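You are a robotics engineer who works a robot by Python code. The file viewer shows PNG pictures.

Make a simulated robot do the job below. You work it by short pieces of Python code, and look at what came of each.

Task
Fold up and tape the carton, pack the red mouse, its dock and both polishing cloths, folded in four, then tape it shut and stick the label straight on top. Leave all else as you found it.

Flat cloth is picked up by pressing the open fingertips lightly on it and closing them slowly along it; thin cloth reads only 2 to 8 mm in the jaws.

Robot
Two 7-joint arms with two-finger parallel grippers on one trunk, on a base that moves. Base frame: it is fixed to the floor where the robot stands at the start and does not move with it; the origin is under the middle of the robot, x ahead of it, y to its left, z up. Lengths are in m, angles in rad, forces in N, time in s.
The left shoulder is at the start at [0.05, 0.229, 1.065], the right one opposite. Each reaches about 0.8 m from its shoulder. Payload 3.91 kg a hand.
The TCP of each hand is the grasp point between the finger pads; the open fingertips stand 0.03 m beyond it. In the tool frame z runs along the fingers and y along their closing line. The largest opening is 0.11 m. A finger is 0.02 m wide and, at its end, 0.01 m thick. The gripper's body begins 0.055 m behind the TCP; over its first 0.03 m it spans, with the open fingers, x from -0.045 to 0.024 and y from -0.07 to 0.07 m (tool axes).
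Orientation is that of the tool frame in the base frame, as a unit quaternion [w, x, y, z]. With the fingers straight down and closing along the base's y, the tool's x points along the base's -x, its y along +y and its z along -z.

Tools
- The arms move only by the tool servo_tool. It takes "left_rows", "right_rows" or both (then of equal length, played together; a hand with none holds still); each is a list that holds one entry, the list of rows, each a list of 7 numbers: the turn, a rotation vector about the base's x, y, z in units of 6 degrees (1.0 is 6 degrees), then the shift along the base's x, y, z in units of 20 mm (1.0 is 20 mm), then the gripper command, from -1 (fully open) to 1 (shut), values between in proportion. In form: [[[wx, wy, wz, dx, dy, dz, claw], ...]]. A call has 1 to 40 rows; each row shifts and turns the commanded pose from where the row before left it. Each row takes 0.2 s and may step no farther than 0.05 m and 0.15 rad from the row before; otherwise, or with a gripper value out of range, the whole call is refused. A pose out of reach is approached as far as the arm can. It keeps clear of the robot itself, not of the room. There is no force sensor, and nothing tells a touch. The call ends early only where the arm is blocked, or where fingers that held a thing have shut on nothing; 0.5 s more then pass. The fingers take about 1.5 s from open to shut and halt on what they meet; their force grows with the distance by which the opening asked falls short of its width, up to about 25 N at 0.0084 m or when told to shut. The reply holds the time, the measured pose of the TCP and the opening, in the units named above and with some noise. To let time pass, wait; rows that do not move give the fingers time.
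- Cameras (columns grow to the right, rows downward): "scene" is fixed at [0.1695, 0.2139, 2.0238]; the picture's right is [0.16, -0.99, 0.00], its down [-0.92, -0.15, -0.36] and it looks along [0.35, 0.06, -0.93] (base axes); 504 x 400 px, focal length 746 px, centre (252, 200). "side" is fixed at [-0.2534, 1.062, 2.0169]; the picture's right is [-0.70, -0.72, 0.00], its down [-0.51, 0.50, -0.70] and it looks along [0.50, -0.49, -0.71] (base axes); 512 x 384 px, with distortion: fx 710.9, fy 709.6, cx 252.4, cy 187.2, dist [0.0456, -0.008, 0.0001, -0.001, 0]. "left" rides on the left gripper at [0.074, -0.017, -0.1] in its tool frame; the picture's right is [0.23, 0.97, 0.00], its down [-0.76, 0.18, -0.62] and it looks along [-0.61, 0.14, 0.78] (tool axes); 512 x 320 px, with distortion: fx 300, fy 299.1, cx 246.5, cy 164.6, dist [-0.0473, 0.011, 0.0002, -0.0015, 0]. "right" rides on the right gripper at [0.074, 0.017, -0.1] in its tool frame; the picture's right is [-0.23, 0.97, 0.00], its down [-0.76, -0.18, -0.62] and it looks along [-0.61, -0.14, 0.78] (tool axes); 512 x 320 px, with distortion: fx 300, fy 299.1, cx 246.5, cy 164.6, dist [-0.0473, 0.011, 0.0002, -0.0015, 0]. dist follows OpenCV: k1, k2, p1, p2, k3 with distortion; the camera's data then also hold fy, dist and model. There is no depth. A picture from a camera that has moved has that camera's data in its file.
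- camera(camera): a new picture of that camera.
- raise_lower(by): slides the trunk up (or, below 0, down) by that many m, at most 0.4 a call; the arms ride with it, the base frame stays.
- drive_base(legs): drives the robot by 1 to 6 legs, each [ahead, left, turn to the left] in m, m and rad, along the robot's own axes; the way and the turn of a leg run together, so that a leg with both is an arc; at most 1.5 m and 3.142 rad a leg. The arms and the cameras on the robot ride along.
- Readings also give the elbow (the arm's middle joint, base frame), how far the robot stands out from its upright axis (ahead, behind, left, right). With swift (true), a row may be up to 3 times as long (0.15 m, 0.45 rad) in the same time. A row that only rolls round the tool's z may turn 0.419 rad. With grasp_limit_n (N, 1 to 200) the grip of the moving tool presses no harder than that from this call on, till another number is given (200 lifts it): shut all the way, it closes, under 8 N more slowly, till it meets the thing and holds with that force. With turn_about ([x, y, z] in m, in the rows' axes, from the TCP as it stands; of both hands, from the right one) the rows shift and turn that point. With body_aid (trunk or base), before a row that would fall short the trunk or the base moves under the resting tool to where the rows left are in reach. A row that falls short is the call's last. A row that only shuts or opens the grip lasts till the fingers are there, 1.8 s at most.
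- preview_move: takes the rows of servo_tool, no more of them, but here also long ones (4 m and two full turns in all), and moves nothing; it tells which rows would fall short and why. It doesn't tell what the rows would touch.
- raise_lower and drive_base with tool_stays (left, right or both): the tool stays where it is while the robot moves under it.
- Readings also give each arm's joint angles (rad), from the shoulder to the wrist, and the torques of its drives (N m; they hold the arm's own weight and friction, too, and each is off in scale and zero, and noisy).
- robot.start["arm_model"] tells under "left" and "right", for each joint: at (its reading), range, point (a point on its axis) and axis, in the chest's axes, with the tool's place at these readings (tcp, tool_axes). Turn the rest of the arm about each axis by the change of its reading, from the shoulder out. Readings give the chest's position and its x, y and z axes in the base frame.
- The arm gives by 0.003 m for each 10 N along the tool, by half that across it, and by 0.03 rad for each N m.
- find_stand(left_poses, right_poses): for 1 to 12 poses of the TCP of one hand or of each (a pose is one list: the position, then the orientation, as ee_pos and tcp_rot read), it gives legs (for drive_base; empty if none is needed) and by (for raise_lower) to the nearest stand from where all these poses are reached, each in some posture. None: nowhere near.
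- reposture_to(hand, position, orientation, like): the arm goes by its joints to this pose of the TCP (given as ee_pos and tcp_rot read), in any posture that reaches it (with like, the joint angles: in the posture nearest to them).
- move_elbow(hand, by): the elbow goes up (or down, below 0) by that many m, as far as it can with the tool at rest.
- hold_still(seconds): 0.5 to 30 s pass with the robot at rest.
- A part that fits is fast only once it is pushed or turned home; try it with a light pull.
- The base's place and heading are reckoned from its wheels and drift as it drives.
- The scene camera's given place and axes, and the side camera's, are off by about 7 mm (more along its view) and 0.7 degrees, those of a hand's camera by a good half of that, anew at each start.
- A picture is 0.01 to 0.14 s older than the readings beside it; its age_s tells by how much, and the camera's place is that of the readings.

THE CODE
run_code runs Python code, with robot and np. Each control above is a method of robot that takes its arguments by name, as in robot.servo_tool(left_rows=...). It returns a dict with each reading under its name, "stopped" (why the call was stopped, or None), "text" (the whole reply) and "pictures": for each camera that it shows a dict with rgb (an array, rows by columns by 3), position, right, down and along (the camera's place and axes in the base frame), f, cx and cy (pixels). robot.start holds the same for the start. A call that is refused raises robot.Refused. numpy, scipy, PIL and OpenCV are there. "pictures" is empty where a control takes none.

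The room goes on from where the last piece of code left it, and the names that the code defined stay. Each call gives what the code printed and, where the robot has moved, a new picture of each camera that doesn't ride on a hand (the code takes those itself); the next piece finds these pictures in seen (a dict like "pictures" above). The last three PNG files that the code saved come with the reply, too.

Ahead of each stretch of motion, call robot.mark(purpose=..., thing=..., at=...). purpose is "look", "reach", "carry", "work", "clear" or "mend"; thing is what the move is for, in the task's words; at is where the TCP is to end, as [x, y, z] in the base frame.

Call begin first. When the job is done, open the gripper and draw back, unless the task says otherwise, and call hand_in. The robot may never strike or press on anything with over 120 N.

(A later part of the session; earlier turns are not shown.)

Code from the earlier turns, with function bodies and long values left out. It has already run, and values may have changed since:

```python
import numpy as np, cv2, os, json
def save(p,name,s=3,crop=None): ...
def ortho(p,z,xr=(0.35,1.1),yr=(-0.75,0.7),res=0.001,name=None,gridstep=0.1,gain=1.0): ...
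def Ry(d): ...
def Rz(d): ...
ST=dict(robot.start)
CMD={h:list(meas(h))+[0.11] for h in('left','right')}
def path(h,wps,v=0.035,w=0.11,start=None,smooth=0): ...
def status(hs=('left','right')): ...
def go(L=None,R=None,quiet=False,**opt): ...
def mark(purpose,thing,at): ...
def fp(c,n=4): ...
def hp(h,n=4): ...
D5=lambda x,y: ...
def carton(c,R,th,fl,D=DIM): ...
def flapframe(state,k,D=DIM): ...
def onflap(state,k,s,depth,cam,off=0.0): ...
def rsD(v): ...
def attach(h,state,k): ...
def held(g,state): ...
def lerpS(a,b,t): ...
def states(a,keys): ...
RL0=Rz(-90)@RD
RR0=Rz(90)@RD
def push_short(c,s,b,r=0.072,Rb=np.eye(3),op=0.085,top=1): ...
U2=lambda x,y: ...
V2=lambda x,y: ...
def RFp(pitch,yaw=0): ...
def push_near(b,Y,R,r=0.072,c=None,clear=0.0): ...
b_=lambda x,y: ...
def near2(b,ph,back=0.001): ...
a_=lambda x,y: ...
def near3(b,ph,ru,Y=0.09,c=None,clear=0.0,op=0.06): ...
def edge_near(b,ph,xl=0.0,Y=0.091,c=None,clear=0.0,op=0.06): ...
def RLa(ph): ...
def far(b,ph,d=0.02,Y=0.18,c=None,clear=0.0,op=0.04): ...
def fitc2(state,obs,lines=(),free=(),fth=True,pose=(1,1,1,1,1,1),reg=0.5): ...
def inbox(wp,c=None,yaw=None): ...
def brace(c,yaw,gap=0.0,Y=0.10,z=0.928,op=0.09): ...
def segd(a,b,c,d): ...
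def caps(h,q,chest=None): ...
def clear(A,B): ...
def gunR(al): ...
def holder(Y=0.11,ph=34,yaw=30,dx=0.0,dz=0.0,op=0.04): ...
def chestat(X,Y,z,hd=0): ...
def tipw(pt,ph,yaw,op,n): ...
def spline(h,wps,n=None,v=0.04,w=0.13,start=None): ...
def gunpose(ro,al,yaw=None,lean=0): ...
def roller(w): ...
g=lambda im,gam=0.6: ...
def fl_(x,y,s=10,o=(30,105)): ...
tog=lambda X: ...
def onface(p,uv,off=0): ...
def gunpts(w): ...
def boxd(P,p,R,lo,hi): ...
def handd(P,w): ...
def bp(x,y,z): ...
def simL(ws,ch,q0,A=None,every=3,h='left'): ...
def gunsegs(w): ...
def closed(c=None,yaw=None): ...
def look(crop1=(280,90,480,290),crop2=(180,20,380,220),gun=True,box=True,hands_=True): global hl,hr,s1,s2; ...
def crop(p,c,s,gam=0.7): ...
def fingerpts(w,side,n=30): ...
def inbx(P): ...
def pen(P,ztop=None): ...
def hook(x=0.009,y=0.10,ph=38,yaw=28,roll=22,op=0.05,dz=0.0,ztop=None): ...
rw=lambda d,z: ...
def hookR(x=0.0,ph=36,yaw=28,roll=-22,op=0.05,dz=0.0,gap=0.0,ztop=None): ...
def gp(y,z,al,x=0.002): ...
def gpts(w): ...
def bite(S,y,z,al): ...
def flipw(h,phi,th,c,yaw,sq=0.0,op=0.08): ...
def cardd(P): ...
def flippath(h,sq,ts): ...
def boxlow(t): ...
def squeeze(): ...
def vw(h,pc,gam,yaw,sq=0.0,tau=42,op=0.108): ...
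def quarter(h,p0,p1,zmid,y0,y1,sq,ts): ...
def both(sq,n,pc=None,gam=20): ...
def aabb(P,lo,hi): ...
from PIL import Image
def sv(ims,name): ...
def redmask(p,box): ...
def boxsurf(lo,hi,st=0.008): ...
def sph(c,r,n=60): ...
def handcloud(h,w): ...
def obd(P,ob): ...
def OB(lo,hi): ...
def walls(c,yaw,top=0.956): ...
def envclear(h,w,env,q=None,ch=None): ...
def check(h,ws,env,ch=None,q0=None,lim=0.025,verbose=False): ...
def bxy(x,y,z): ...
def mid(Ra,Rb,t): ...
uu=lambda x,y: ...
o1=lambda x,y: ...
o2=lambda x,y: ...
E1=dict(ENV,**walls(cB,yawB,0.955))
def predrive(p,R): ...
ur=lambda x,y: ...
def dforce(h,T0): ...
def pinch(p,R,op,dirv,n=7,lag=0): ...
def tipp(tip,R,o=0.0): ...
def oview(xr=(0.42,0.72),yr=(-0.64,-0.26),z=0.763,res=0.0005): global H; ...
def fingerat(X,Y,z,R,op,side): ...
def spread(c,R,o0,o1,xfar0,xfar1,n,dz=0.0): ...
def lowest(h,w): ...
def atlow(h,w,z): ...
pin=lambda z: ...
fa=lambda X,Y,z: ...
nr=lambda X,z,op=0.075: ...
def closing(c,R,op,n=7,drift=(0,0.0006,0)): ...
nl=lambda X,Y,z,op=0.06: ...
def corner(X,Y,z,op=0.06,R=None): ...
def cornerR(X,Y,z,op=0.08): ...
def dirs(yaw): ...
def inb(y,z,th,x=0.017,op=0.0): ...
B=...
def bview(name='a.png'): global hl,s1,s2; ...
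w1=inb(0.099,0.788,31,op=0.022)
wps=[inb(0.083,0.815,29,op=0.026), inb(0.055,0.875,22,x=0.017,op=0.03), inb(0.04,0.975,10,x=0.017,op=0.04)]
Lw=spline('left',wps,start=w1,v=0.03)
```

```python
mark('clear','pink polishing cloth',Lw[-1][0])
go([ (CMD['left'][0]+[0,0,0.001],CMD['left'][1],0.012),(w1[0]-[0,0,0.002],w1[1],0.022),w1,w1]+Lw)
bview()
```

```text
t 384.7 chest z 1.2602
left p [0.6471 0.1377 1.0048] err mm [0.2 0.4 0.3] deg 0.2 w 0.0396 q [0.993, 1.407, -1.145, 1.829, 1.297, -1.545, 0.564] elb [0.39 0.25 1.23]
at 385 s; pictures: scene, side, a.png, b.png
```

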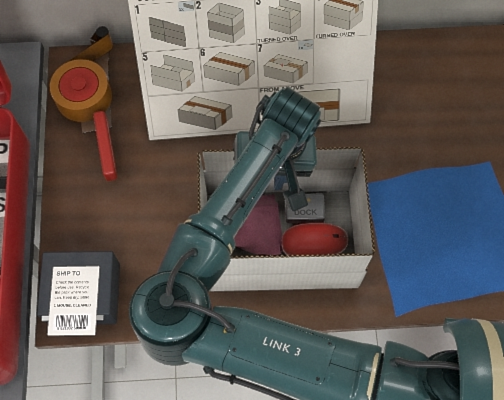

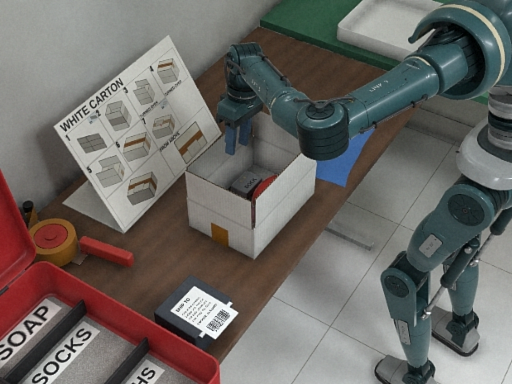

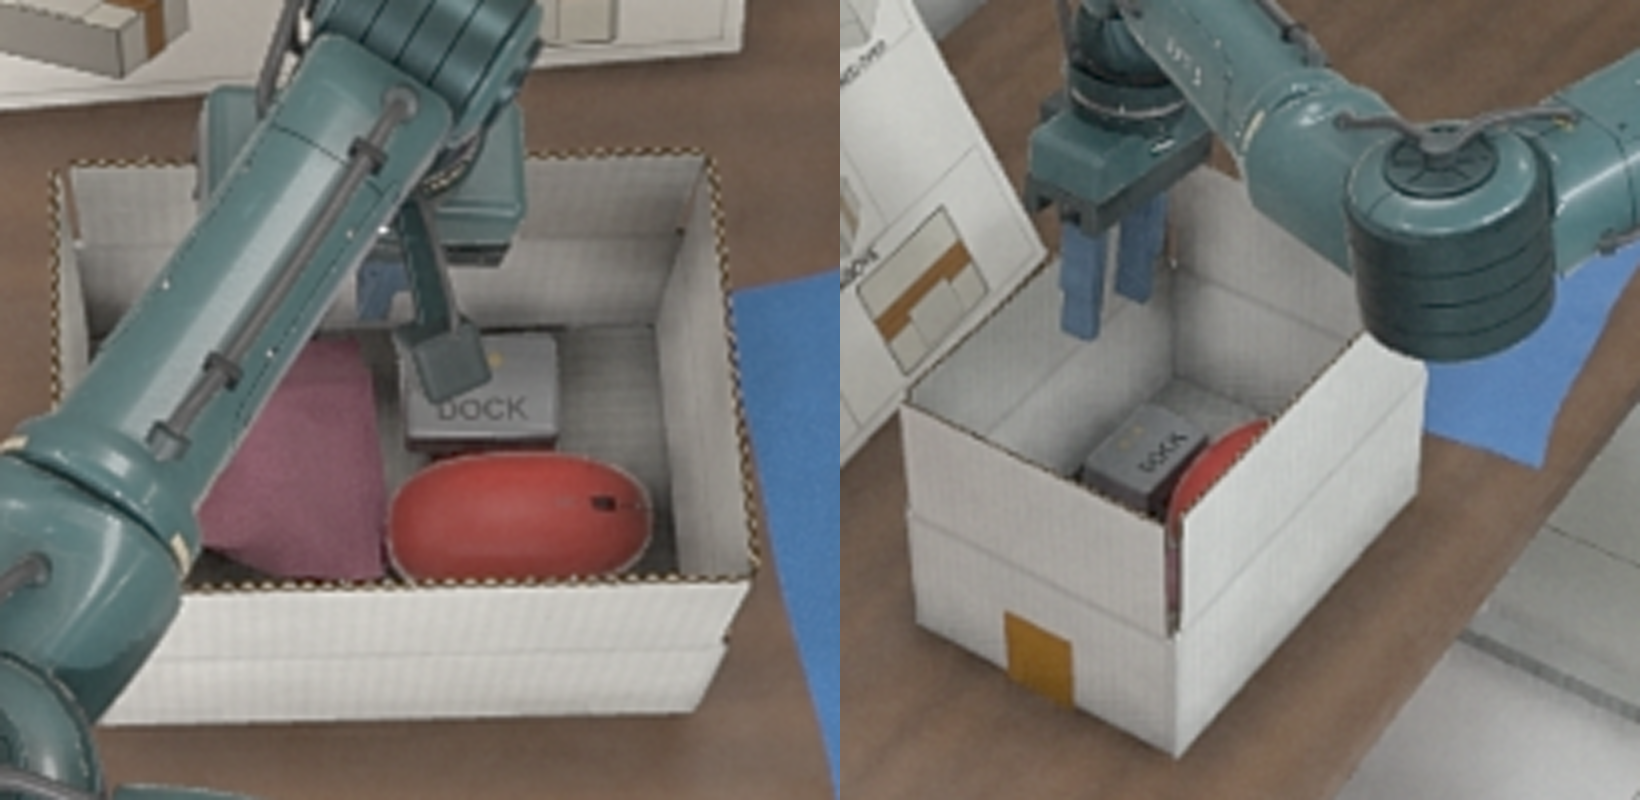

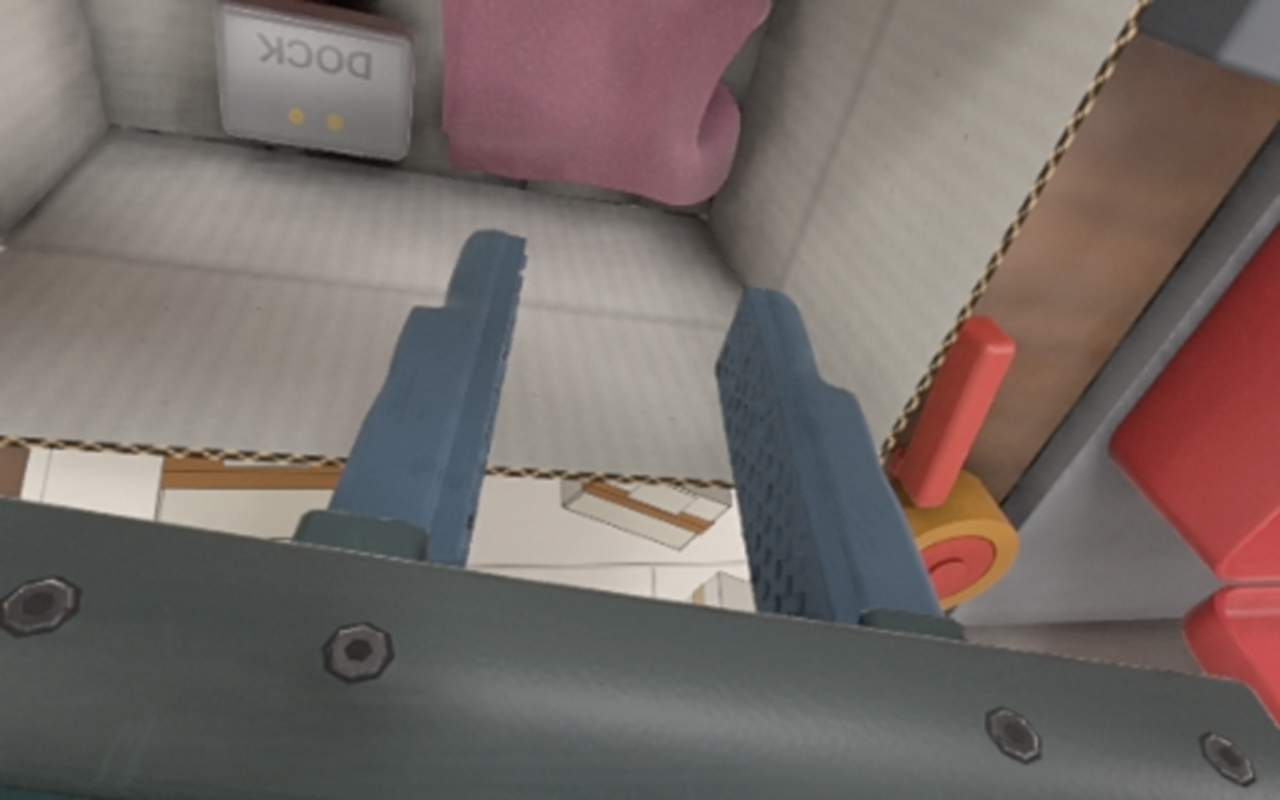

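```python
print(np.round(RL0,2),np.round(RR0,2))
s1=fp('scene',4)
sv([crop(s1,(350,140,504,330),5),ortho(s1,0.7625,(0.42,0.82),(-0.40,0.0),res=0.0005,gridstep=0.05)],'a.png')
```

```text
[[-0.  1.  0.]
 [ 1.  0.  0.]
 [ 0.  0. -1.]] [[-0. -1.  0.]
 [-1.  0.  0.]
 [ 0.  0. -1.]]
at 385 s; pictures: a.png
```

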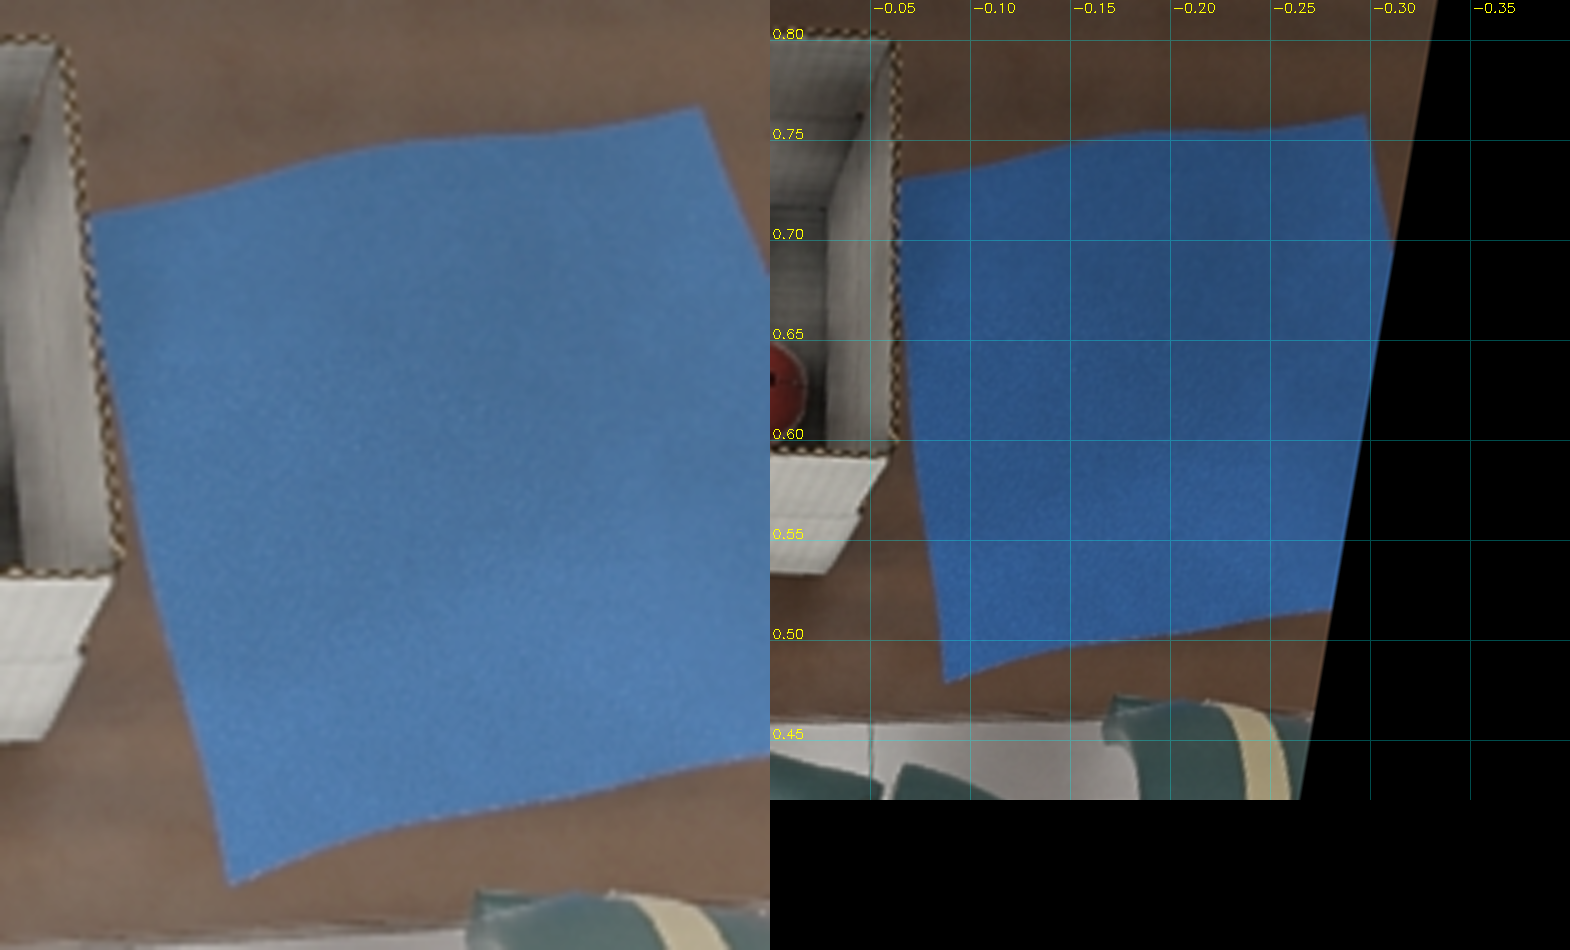

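```python
import linecache
Gr=Rz(8.4)@RR0; OP=0.048
L=spline('left',[([0.645,0.09,1.03],mid(CMD['left'][1],RL0,0.25),None),([0.625,-0.085,1.03],RL0,OP)],v=0.035,w=0.13)
R=spline('right',[([0.62,-0.40,0.99],mid(CMD['right'][1],Gr,0.7),None),([0.636,-0.281,0.915],Gr,OP)],n=len(L))
QL=check('left',L,E1,lim=0.04); QR=check('right',R,E1,lim=0.04); print(min(clear(caps('left',a),caps('right',b)) for a,b in zip(QL,QR)))
R2=path('right',[([0.636,-0.281,0.789],None,None),([0.645,-0.365,0.789],Rz(2)@RR0,None)],start=R[-1])
L2=path('left',[([0.635,-0.19,0.95],None,None),([0.635,-0.198,0.787],None,None)],start=L[-1])
QR2=check('right',R2,E1,q0=QR[-1],lim=0.05,verbose=True); QL2=check('left',L2,E1,q0=QL[-1],lim=0.05,verbose=True)
print(clear(caps('left',QL2[-1]),caps('right',QR2[-1])),clear(caps('left',QL[-1]),caps('right',QR2[3])))
```

```text
left 12 rows; margin 0.31 err 0.0000 end q [ 1.13  0.99 -1.17  2.03  1.37 -1.69 -0.42] elb [0.48 0.18 1.19] {}
right 12 rows; margin 0.44 err 0.0000 end q [ 1.35  0.04 -1.78  1.3   1.41 -1.3  -0.58] elb [ 0.5  -0.53  1.19] {}
(np.float64(0.096), 'motor', 'wrist')
0 [ 0.636 -0.281  0.884] [ 1.29  0.02 -1.81  1.24  1.38 -1.26 -0.61] m 0.42 e 0.0000 [ 0.49 -0.53  1.17]
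1 [ 0.636 -0.281  0.852] [ 1.23 -0.01 -1.84  1.16  1.35 -1.21 -0.64] m 0.40 e 0.0000 [ 0.49 -0.52  1.15]
2 [ 0.636 -0.281  0.82 ] [ 1.18 -0.04 -1.86  1.06  1.33 -1.16 -0.68] m 0.36 e 0.0000 [ 0.48 -0.51  1.14]
3 [ 0.636 -0.281  0.789] [ 1.11 -0.08 -1.88  0.95  1.32 -1.1  -0.73] m 0.32 e 0.0000 [ 0.47 -0.49  1.12]
4 [ 0.639 -0.309  0.789] [ 1.12 -0.   -1.87  1.    1.32 -1.09 -0.71] m 0.40 e 0.0000 [ 0.47 -0.52  1.12]
5 [ 0.642 -0.337  0.789] [ 1.13  0.07 -1.87  1.05  1.32 -1.08 -0.7 ] m 0.47 e 0.0000 [ 0.47 -0.54  1.12]
6 [ 0.645 -0.365  0.789] [ 1.14  0.14 -1.87  1.08  1.33 -1.07 -0.7 ] m 0.54 e 0.0000 [ 0.47 -0.56  1.13]
right 7 rows; margin 0.32 err 0.0000 end q [ 1.14  0.14 -1.87  1.08  1.33 -1.07 -0.7 ] elb [ 0.47 -0.56  1.13] {'table': (-0.001, 'fing', 6)}
0 [ 0.628 -0.111  1.01 ] [ 1.11  0.9  -1.21  1.99  1.31 -1.67 -0.38] m 0.33 e 0.0000 [0.5  0.16 1.17]
1 [ 0.63  -0.138  0.99 ] [ 1.09  0.82 -1.24  1.94  1.26 -1.65 -0.35] m 0.35 e 0.0000 [0.51 0.14 1.16]
2 [ 0.633 -0.164  0.97 ] [ 1.07  0.73 -1.28  1.88  1.21 -1.63 -0.32] m 0.38 e 0.0000 [0.52 0.12 1.15]
3 [ 0.635 -0.19   0.95 ] [ 1.06  0.64 -1.31  1.8   1.16 -1.61 -0.3 ] m 0.40 e 0.0000 [0.53 0.09 1.14]
4 [ 0.635 -0.192  0.917] [ 1.01  0.62 -1.34  1.75  1.11 -1.54 -0.32] m 0.46 e 0.0000 [0.52 0.09 1.12]
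5 [ 0.635 -0.193  0.885] [ 0.97  0.6  -1.37  1.69  1.06 -1.48 -0.34] m 0.53 e 0.0000 [0.52 0.08 1.11]
6 [ 0.635 -0.195  0.852] [ 0.92  0.57 -1.39  1.62  1.02 -1.41 -0.36] m 0.59 e 0.0000 [0.51 0.07 1.1 ]
7 [ 0.635 -0.196  0.82 ] [ 0.88  0.54 -1.42  1.53  0.99 -1.35 -0.39] m 0.66 e 0.0000 [0.51 0.07 1.09]
8 [ 0.635 -0.198  0.787] [ 0.85  0.5  -1.44  1.44  0.96 -1.28 -0.41] m 0.73 e 0.0000 [0.51 0.06 1.08]
left 9 rows; margin 0.33 err 0.0000 end q [ 0.85  0.5  -1.44  1.44  0.96 -1.28 -0.41] elb [0.51 0.06 1.08] {'table': (-0.003, 'fing', 8), 'near': (0.0407, 'fore', 8), 'rgt': (0.037, 'fore', 8)}
(np.float64(0.067), 'motor', 'motor') (np.float64(0.124), 'fing', 'wrist')
at 385 s; pictures: none, as the robot has not moved
```

```python
mark('reach','blue polishing cloth',[0.636,-0.281,0.79])
go(L,R); oview(xr=(0.44,0.80),yr=(-0.38,-0.02),z=0.7625); s1=fp('scene',3); Image.fromarray(crop(s1,(185,110,395,310),4)).save('c.png')
```

```text
t 387.9 chest z 1.2605
left p [ 0.6241 -0.0844  1.03  ] err mm [-0.9  0.6  0. ] deg 0.2 w 0.0486 q [1.157, 1.0, -1.21, 2.032, 1.379, -1.67, -0.419] elb [0.48 0.18 1.19]
right p [ 0.6358 -0.2804  0.9158] err mm [-0.2  0.6  0.8] deg 0.0 w 0.0473 q [1.339, 0.044, -1.768, 1.3, 1.396, -1.314, -0.586] elb [ 0.5  -0.53  1.18]
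at 388 s; pictures: scene, side, b.png, a.png, c.png
```

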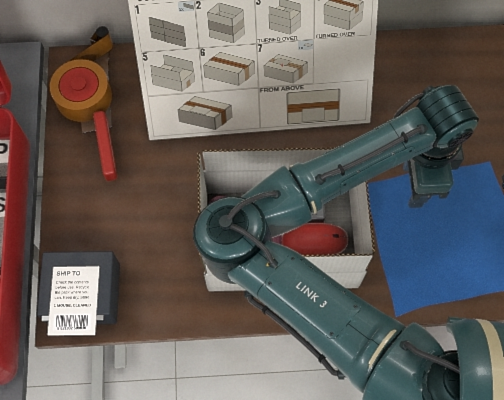

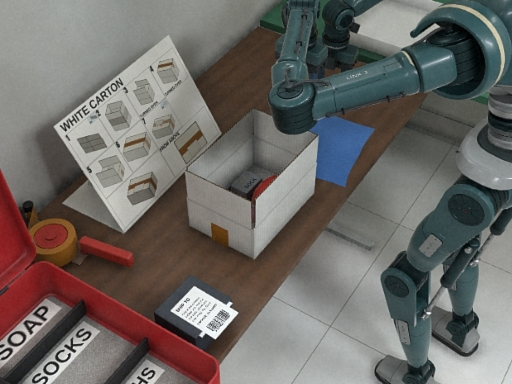

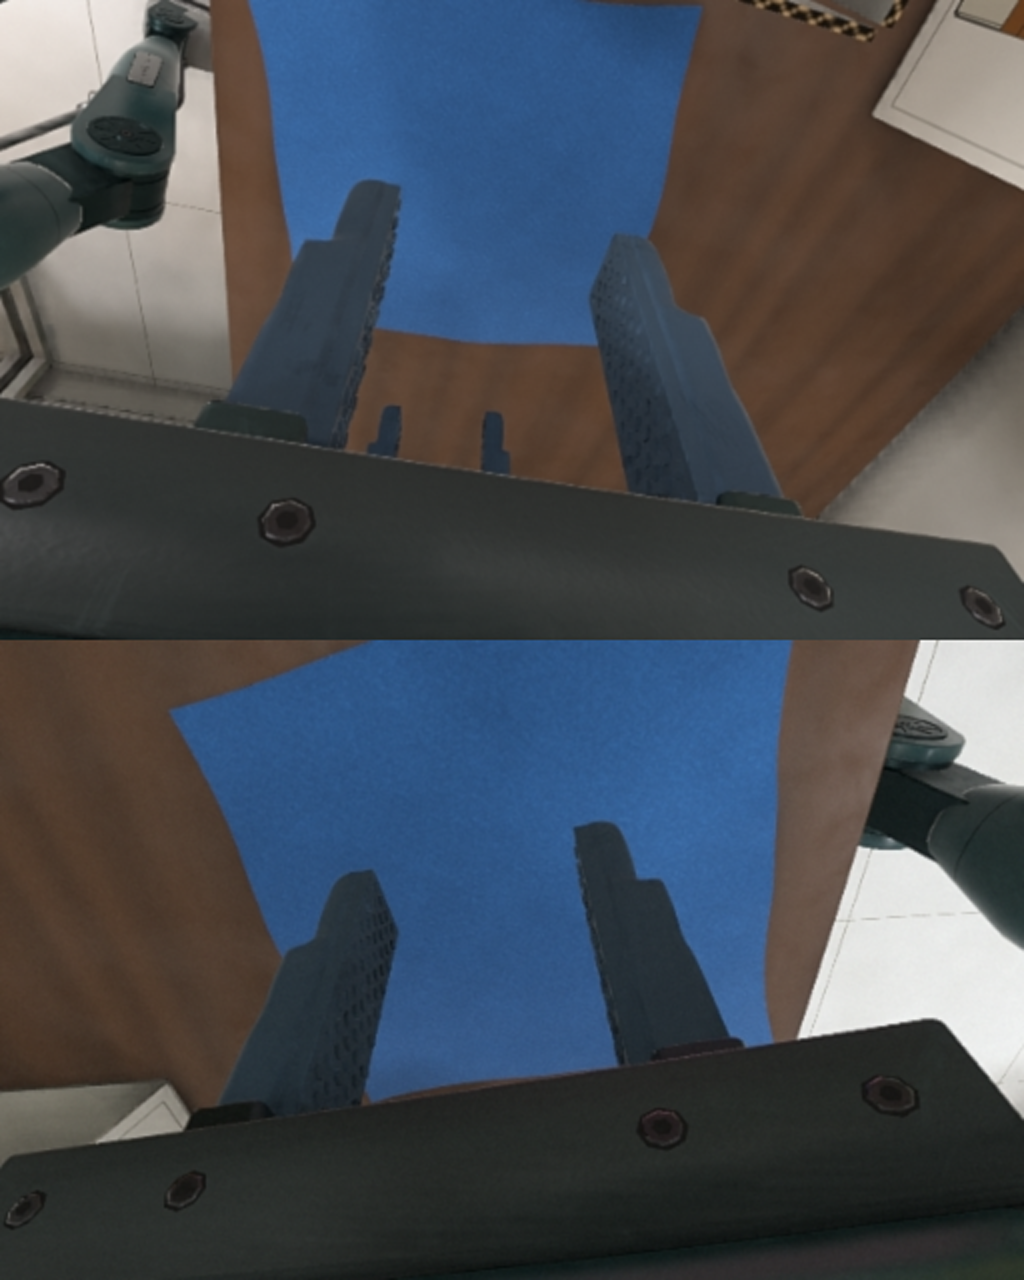

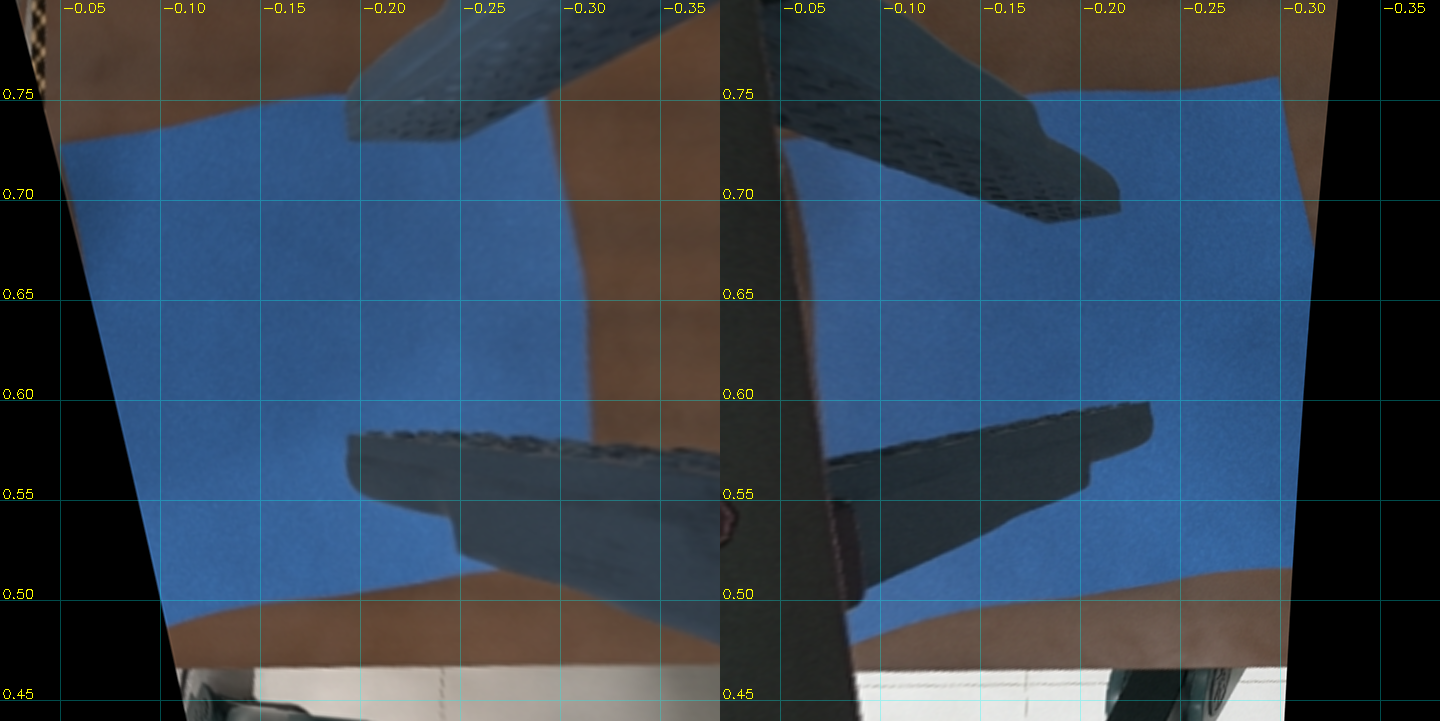

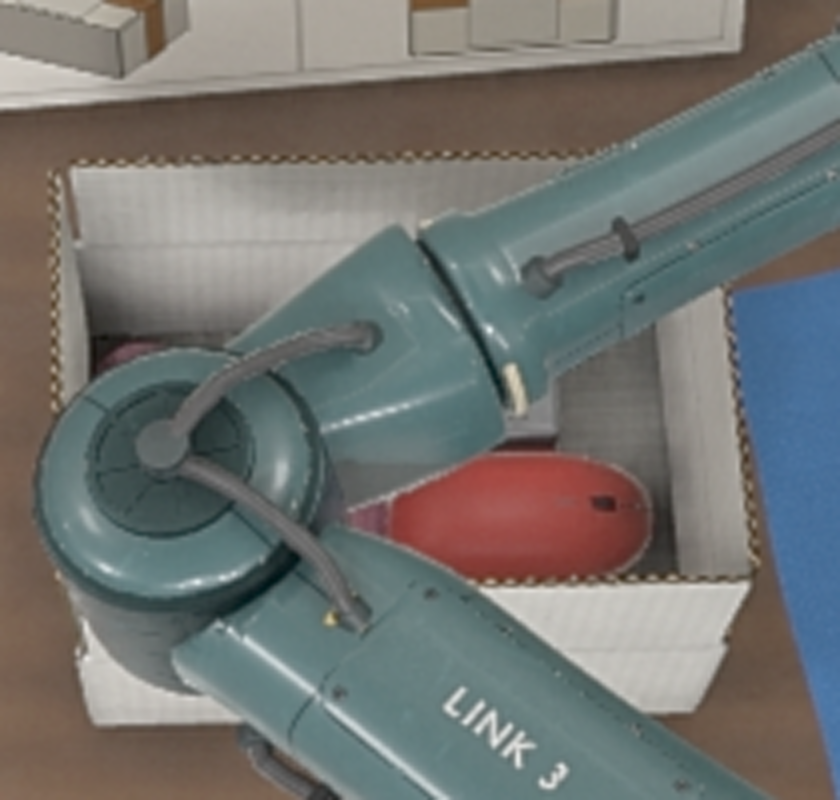

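```python
cR_=np.array([0.636,-0.279,0.7895])
R=path('right',[(cR_+[0,0,0.03],Gr,OP,3),(cR_+[0,0,0.011],None,None,1),(cR_+[0,0,0.006],None,None,1)])
go(None,R); T0r=np.array(ST['right_joint torques'])
go(None,[(cR_+[0,0,0.002],Gr,OP),(cR_,Gr,OP)]); print(dforce('right',T0r))
hr=hp('right'); save(hr,'a.png',2.5)
```

```text
t 389.2 chest z 1.2608
right p [ 0.6356 -0.2786  0.7958] err mm [-0.4  0.4  0.3] deg 0.0 w 0.0473 q [1.117, -0.075, -1.862, 0.965, 1.312, -1.121, -0.719] elb [ 0.47 -0.49  1.12]
t 389.8 chest z 1.2609
right p [ 0.6361 -0.279   0.7921] err mm [ 0.1 -0.   2.6] deg 0.2 w 0.0473 q [1.108, -0.082, -1.862, 0.948, 1.309, -1.114, -0.726] elb [ 0.47 -0.49  1.12]
(array([ 0.6,  0.8, -3.6]), array([-1.5 , -0.75, -0.3 , -0.78,  0.  ,  0.09, -0.14]))
at 390 s; pictures: scene, side, a.png
```

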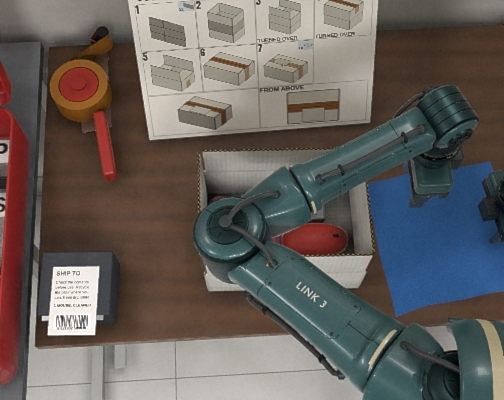

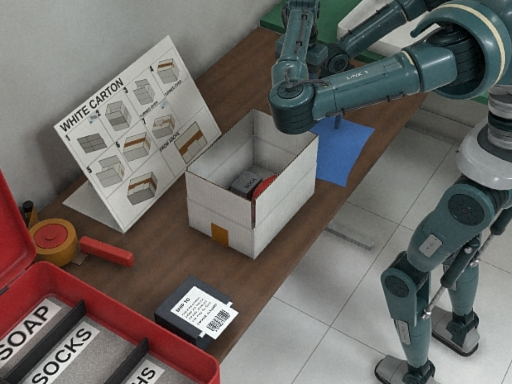

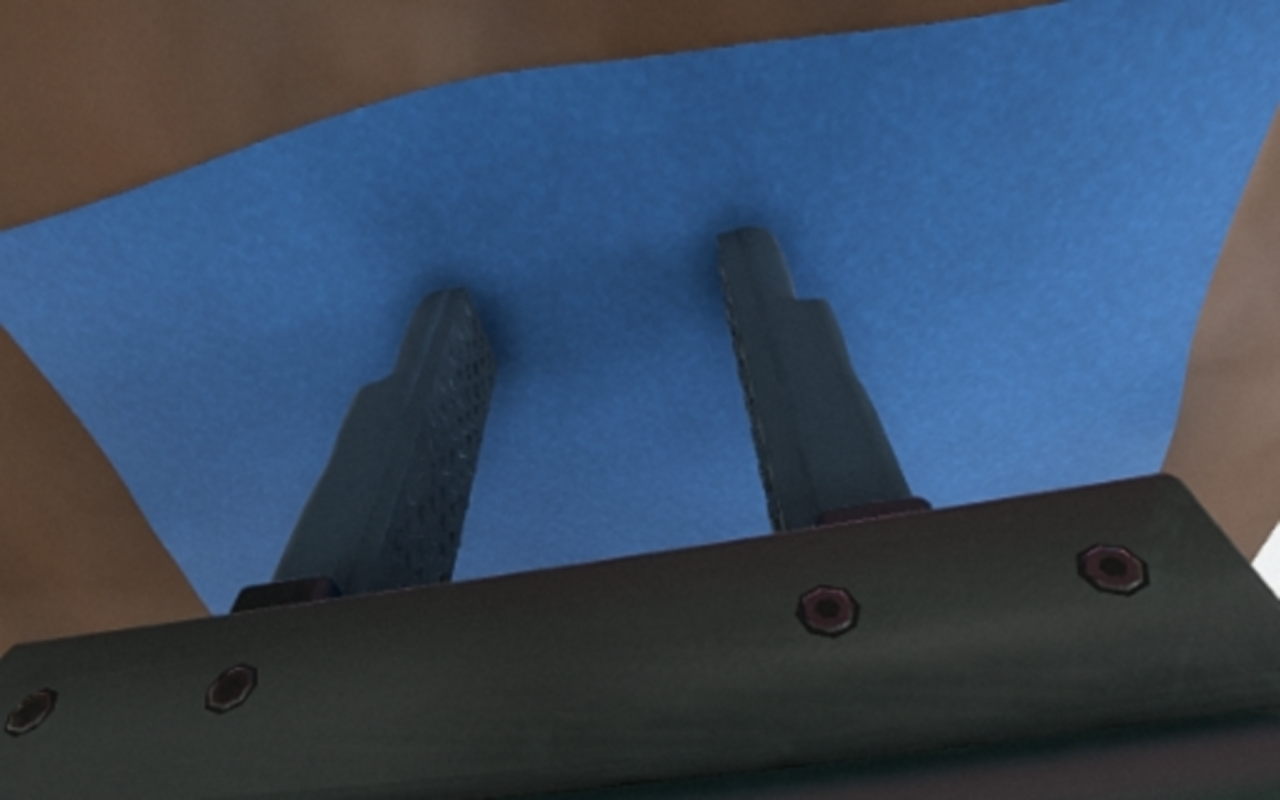

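```python
Gr=Rz(4)@RR0
R=path('right',[([0.6365,-0.285,0.789],None,None,1),([0.641,-0.358,0.789],Gr,None,6),([0.641,-0.364,0.789],Gr,None,1)])
L=spline('left',[([0.628,-0.135,1.0],None,None),([0.628,-0.175,0.925],Rz(4)@RL0,None)],n=8)
QL=check('left',L,E1,lim=0.04); QR=check('right',R,E1,lim=0.04); print(min(clear(caps('left',a),caps('right',b)) for a,b in zip(QL,QR)))
mark('work','blue polishing cloth',R[-1][0])
go(L,R); oview(xr=(0.46,0.80),yr=(-0.44,-0.10),z=0.7615)
```

```text
left 8 rows; margin 0.34 err 0.0000 end q [ 1.03  0.69 -1.35  1.81  1.14 -1.53 -0.24] elb [0.52 0.1  1.13] {}
right 8 rows; margin 0.33 err 0.0002 end q [ 1.14  0.14 -1.86  1.1   1.31 -1.08 -0.72] elb [ 0.47 -0.56  1.13] {'table': (-0.001, 'fing', 7)}
(np.float64(0.09), 'motor', 'wrist')
t 392.0 chest z 1.2605
left p [ 0.6272 -0.1749  0.9248] err mm [-0.8  0.1 -0.2] deg 0.2 w 0.0486 q [1.018, 0.686, -1.342, 1.817, 1.131, -1.545, -0.246] elb [0.52 0.1  1.13]
right p [ 0.6406 -0.3623  0.7922] err mm [-0.4  1.7  3.2] deg 0.5 w 0.0472 q [1.145, 0.145, -1.868, 1.115, 1.312, -1.079, -0.717] elb [ 0.47 -0.56  1.13]
at 392 s; pictures: scene, side, b.png, a.png
```

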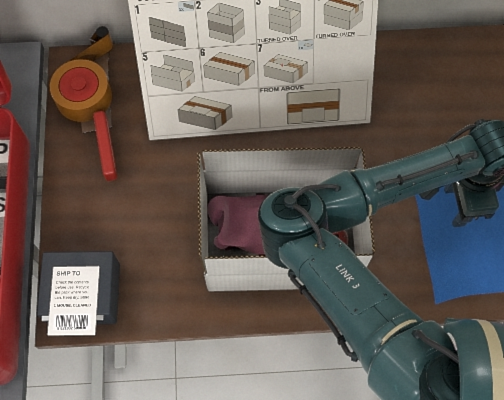

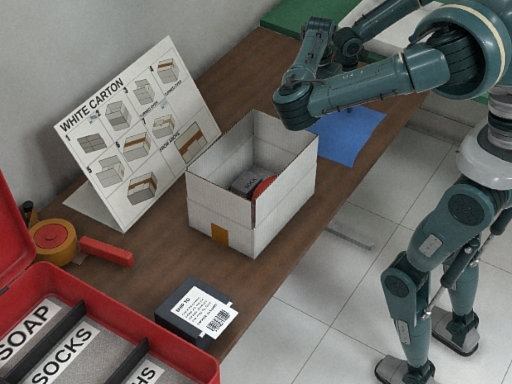

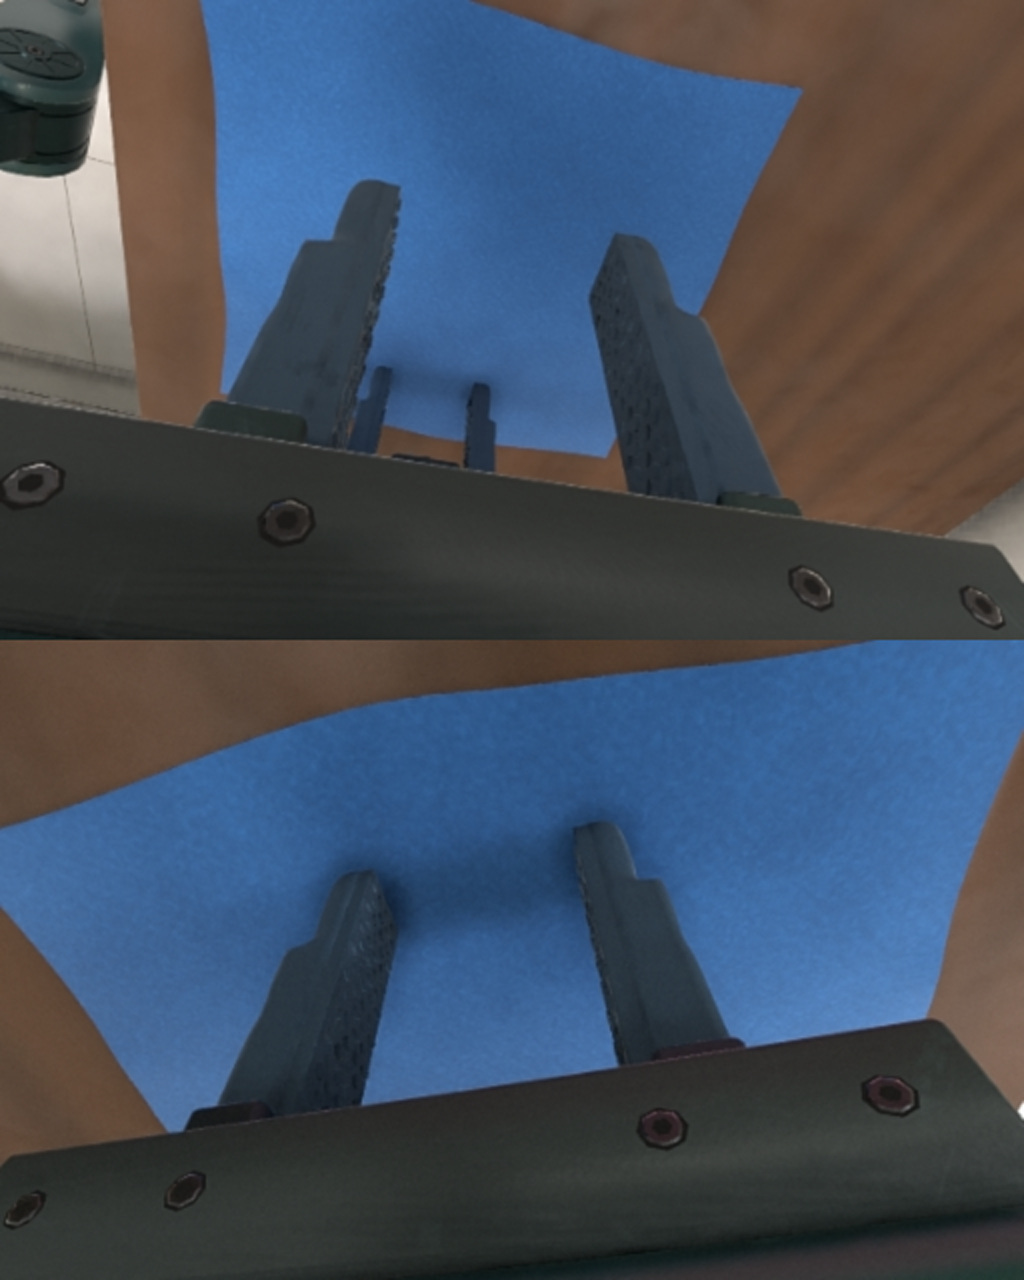

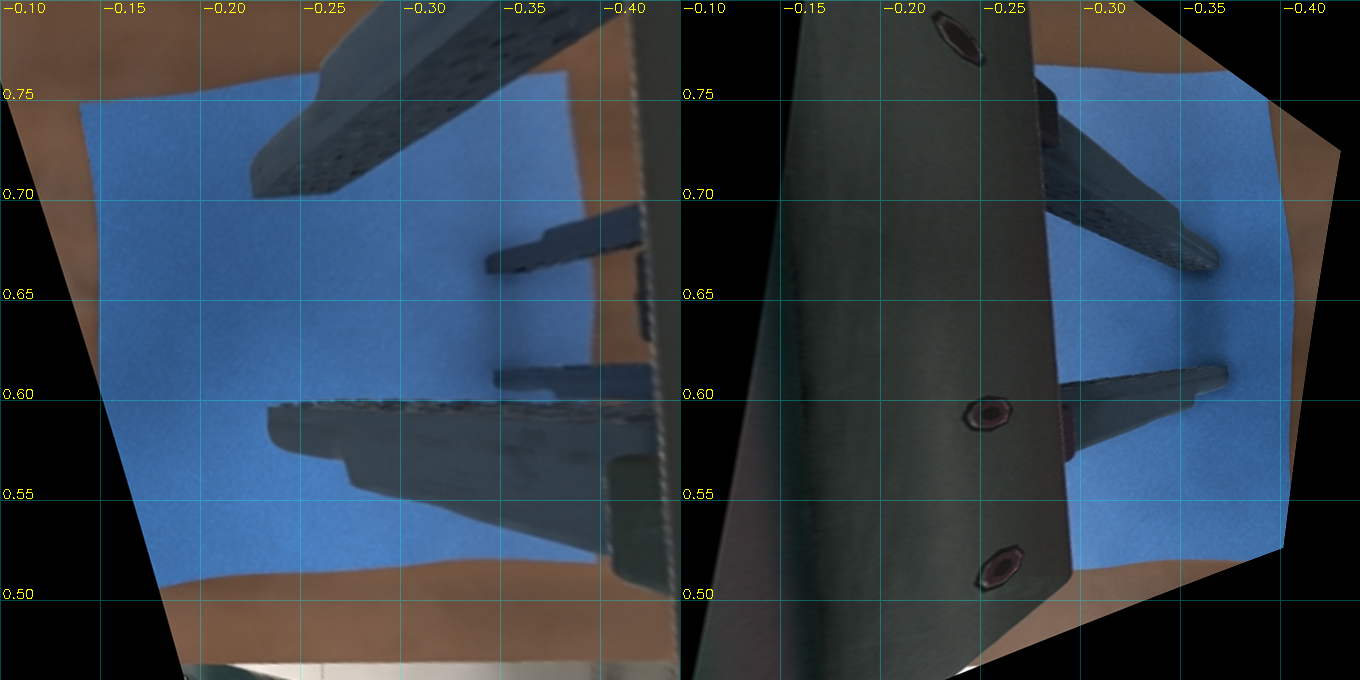

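```python
Gl=Rz(3.5)@Ry(-0.55)@RL0
cL=np.array([0.6315,-0.191,0.7872]); cR_=np.array([0.641,-0.363,0.7884])
L=path('left',[(cL+[0,0,0.03],Gl,OP,3),(cL+[0,0,0.011],None,None,1),(cL+[0,0,0.005],None,None,1),(cL+[0,0,0.001],None,None,1),(cL+[0,0,0.001],None,None,1)])
QL=check('left',L,E1,lim=0.04)
mark('reach','blue polishing cloth',cL)
go(L,None); status(['right']); oview(xr=(0.46,0.80),yr=(-0.44,-0.10),z=0.7615)
```

```text
left 7 rows; margin 0.53 err 0.0001 end q [ 0.85  0.52 -1.45  1.47  0.95 -1.27 -0.34] elb [0.5  0.06 1.08] {'table': (-0.0021, 'fing', 6), 'rgt': (0.0362, 'fore', 6)}
t 394.1 chest z 1.2606
left p [ 0.6318 -0.1913  0.7902] err mm [ 0.3 -0.3  2. ] deg 0.3 w 0.0481 q [0.86, 0.529, -1.468, 1.477, 0.96, -1.258, -0.328] elb [0.51 0.06 1.08]
right p [ 0.6406 -0.3628  0.7922] err mm [-0.4  1.2  3.2] deg 0.2 w 0.0473 q [1.145, 0.147, -1.866, 1.115, 1.314, -1.079, -0.712] elb [ 0.47 -0.56  1.13]
at 394 s; pictures: scene, side, b.png, a.png
```

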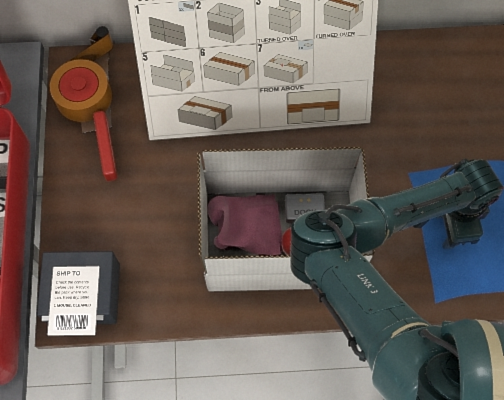

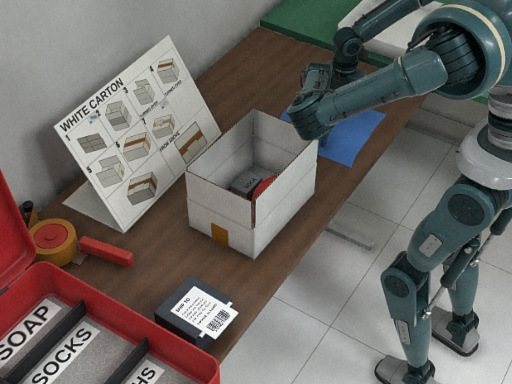

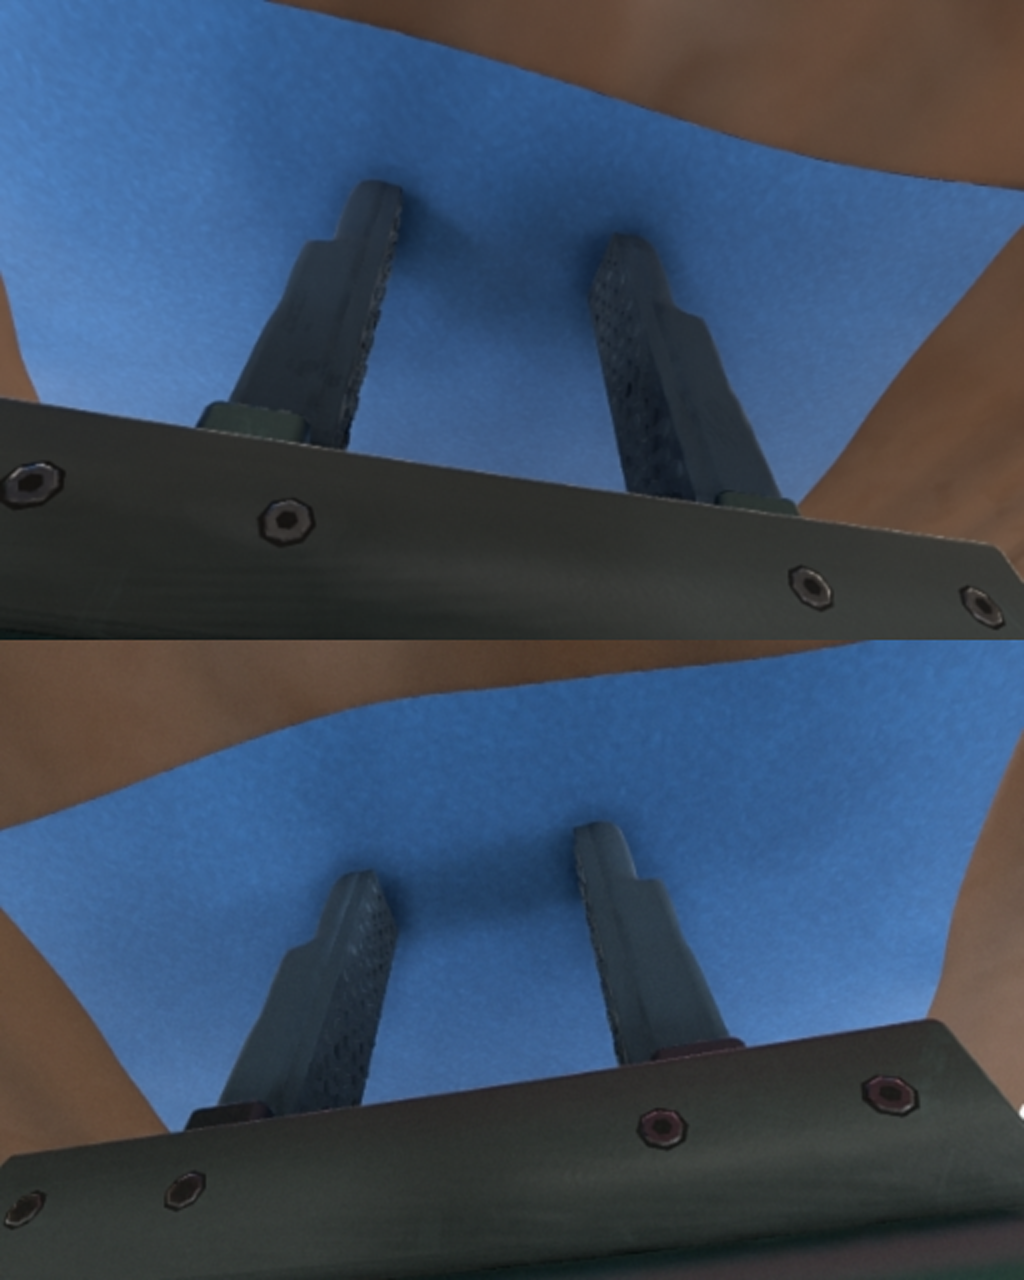

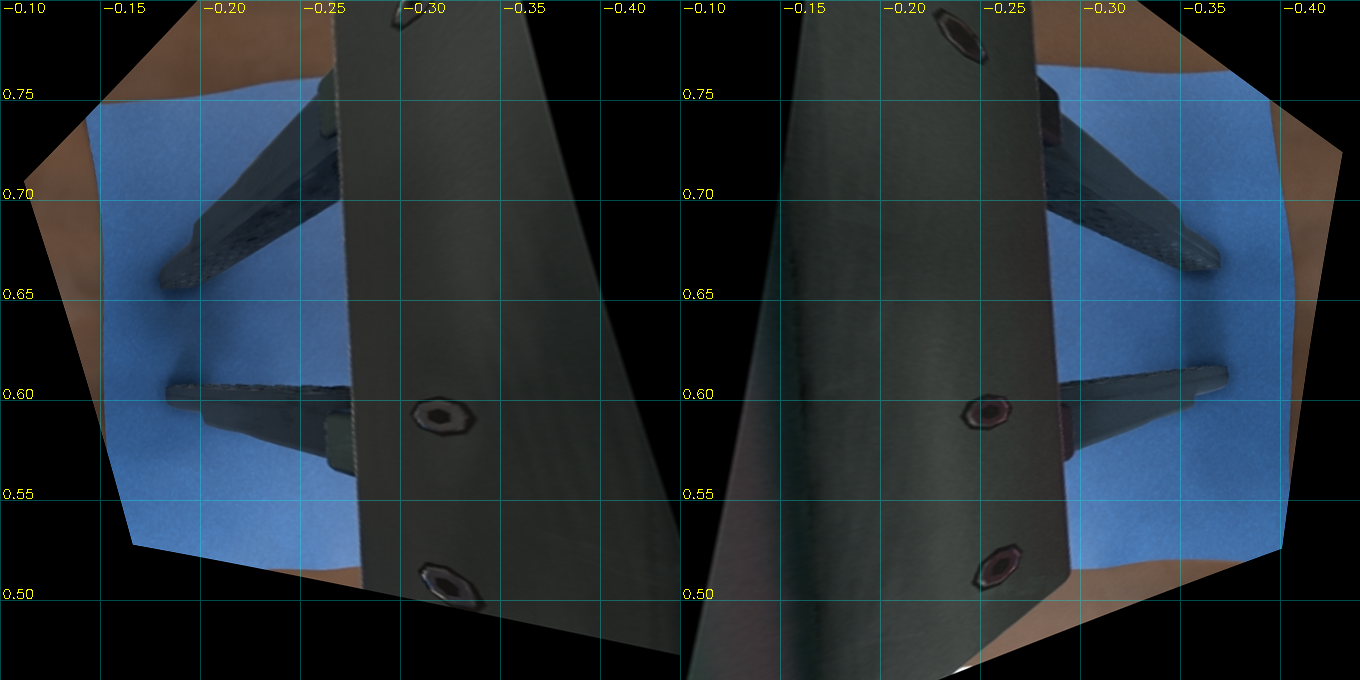

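```python
cL=np.array([0.6315,-0.191,0.7864])
mark('work','blue polishing cloth',cL)
go([(cL,Gl,OP)],[(cR_,Gr,OP)])
go([(cL,Gl,0.0)],[(cR_,Gr,0.0)],grasp_limit_n=7.5)
oview(xr=(0.46,0.80),yr=(-0.44,-0.10),z=0.7615)
s1=fp('scene',6); Image.fromarray(crop(s1,(195,170,315,280),8,0.7)).save('c.png')
```

```text
t 394.5 chest z 1.2607
left p [ 0.632  -0.1912  0.7901] err mm [ 0.5 -0.2  3.7] deg 0.2 w 0.0482 q [0.86, 0.529, -1.468, 1.473, 0.963, -1.257, -0.332] elb [0.51 0.06 1.08]
right p [ 0.6406 -0.3627  0.7922] err mm [-0.4  0.3  3.8] deg 0.2 w 0.0473 q [1.143, 0.145, -1.866, 1.112, 1.314, -1.079, -0.714] elb [ 0.47 -0.56  1.13]
t 398.7 chest z 1.2606
left p [ 0.6321 -0.1914  0.7901] err mm [ 0.6 -0.4  3.7] deg 0.5 w 0.0022 q [0.859, 0.529, -1.464, 1.473, 0.963, -1.255, -0.335] elb [0.51 0.06 1.08]
right p [ 0.6415 -0.3621  0.7923] err mm [0.5 0.9 3.9] deg 0.4 w 0.0022 q [1.141, 0.143, -1.861, 1.108, 1.312, -1.079, -0.719] elb [ 0.47 -0.56  1.13]
at 399 s; pictures: scene, side, b.png, a.png, c.png
```

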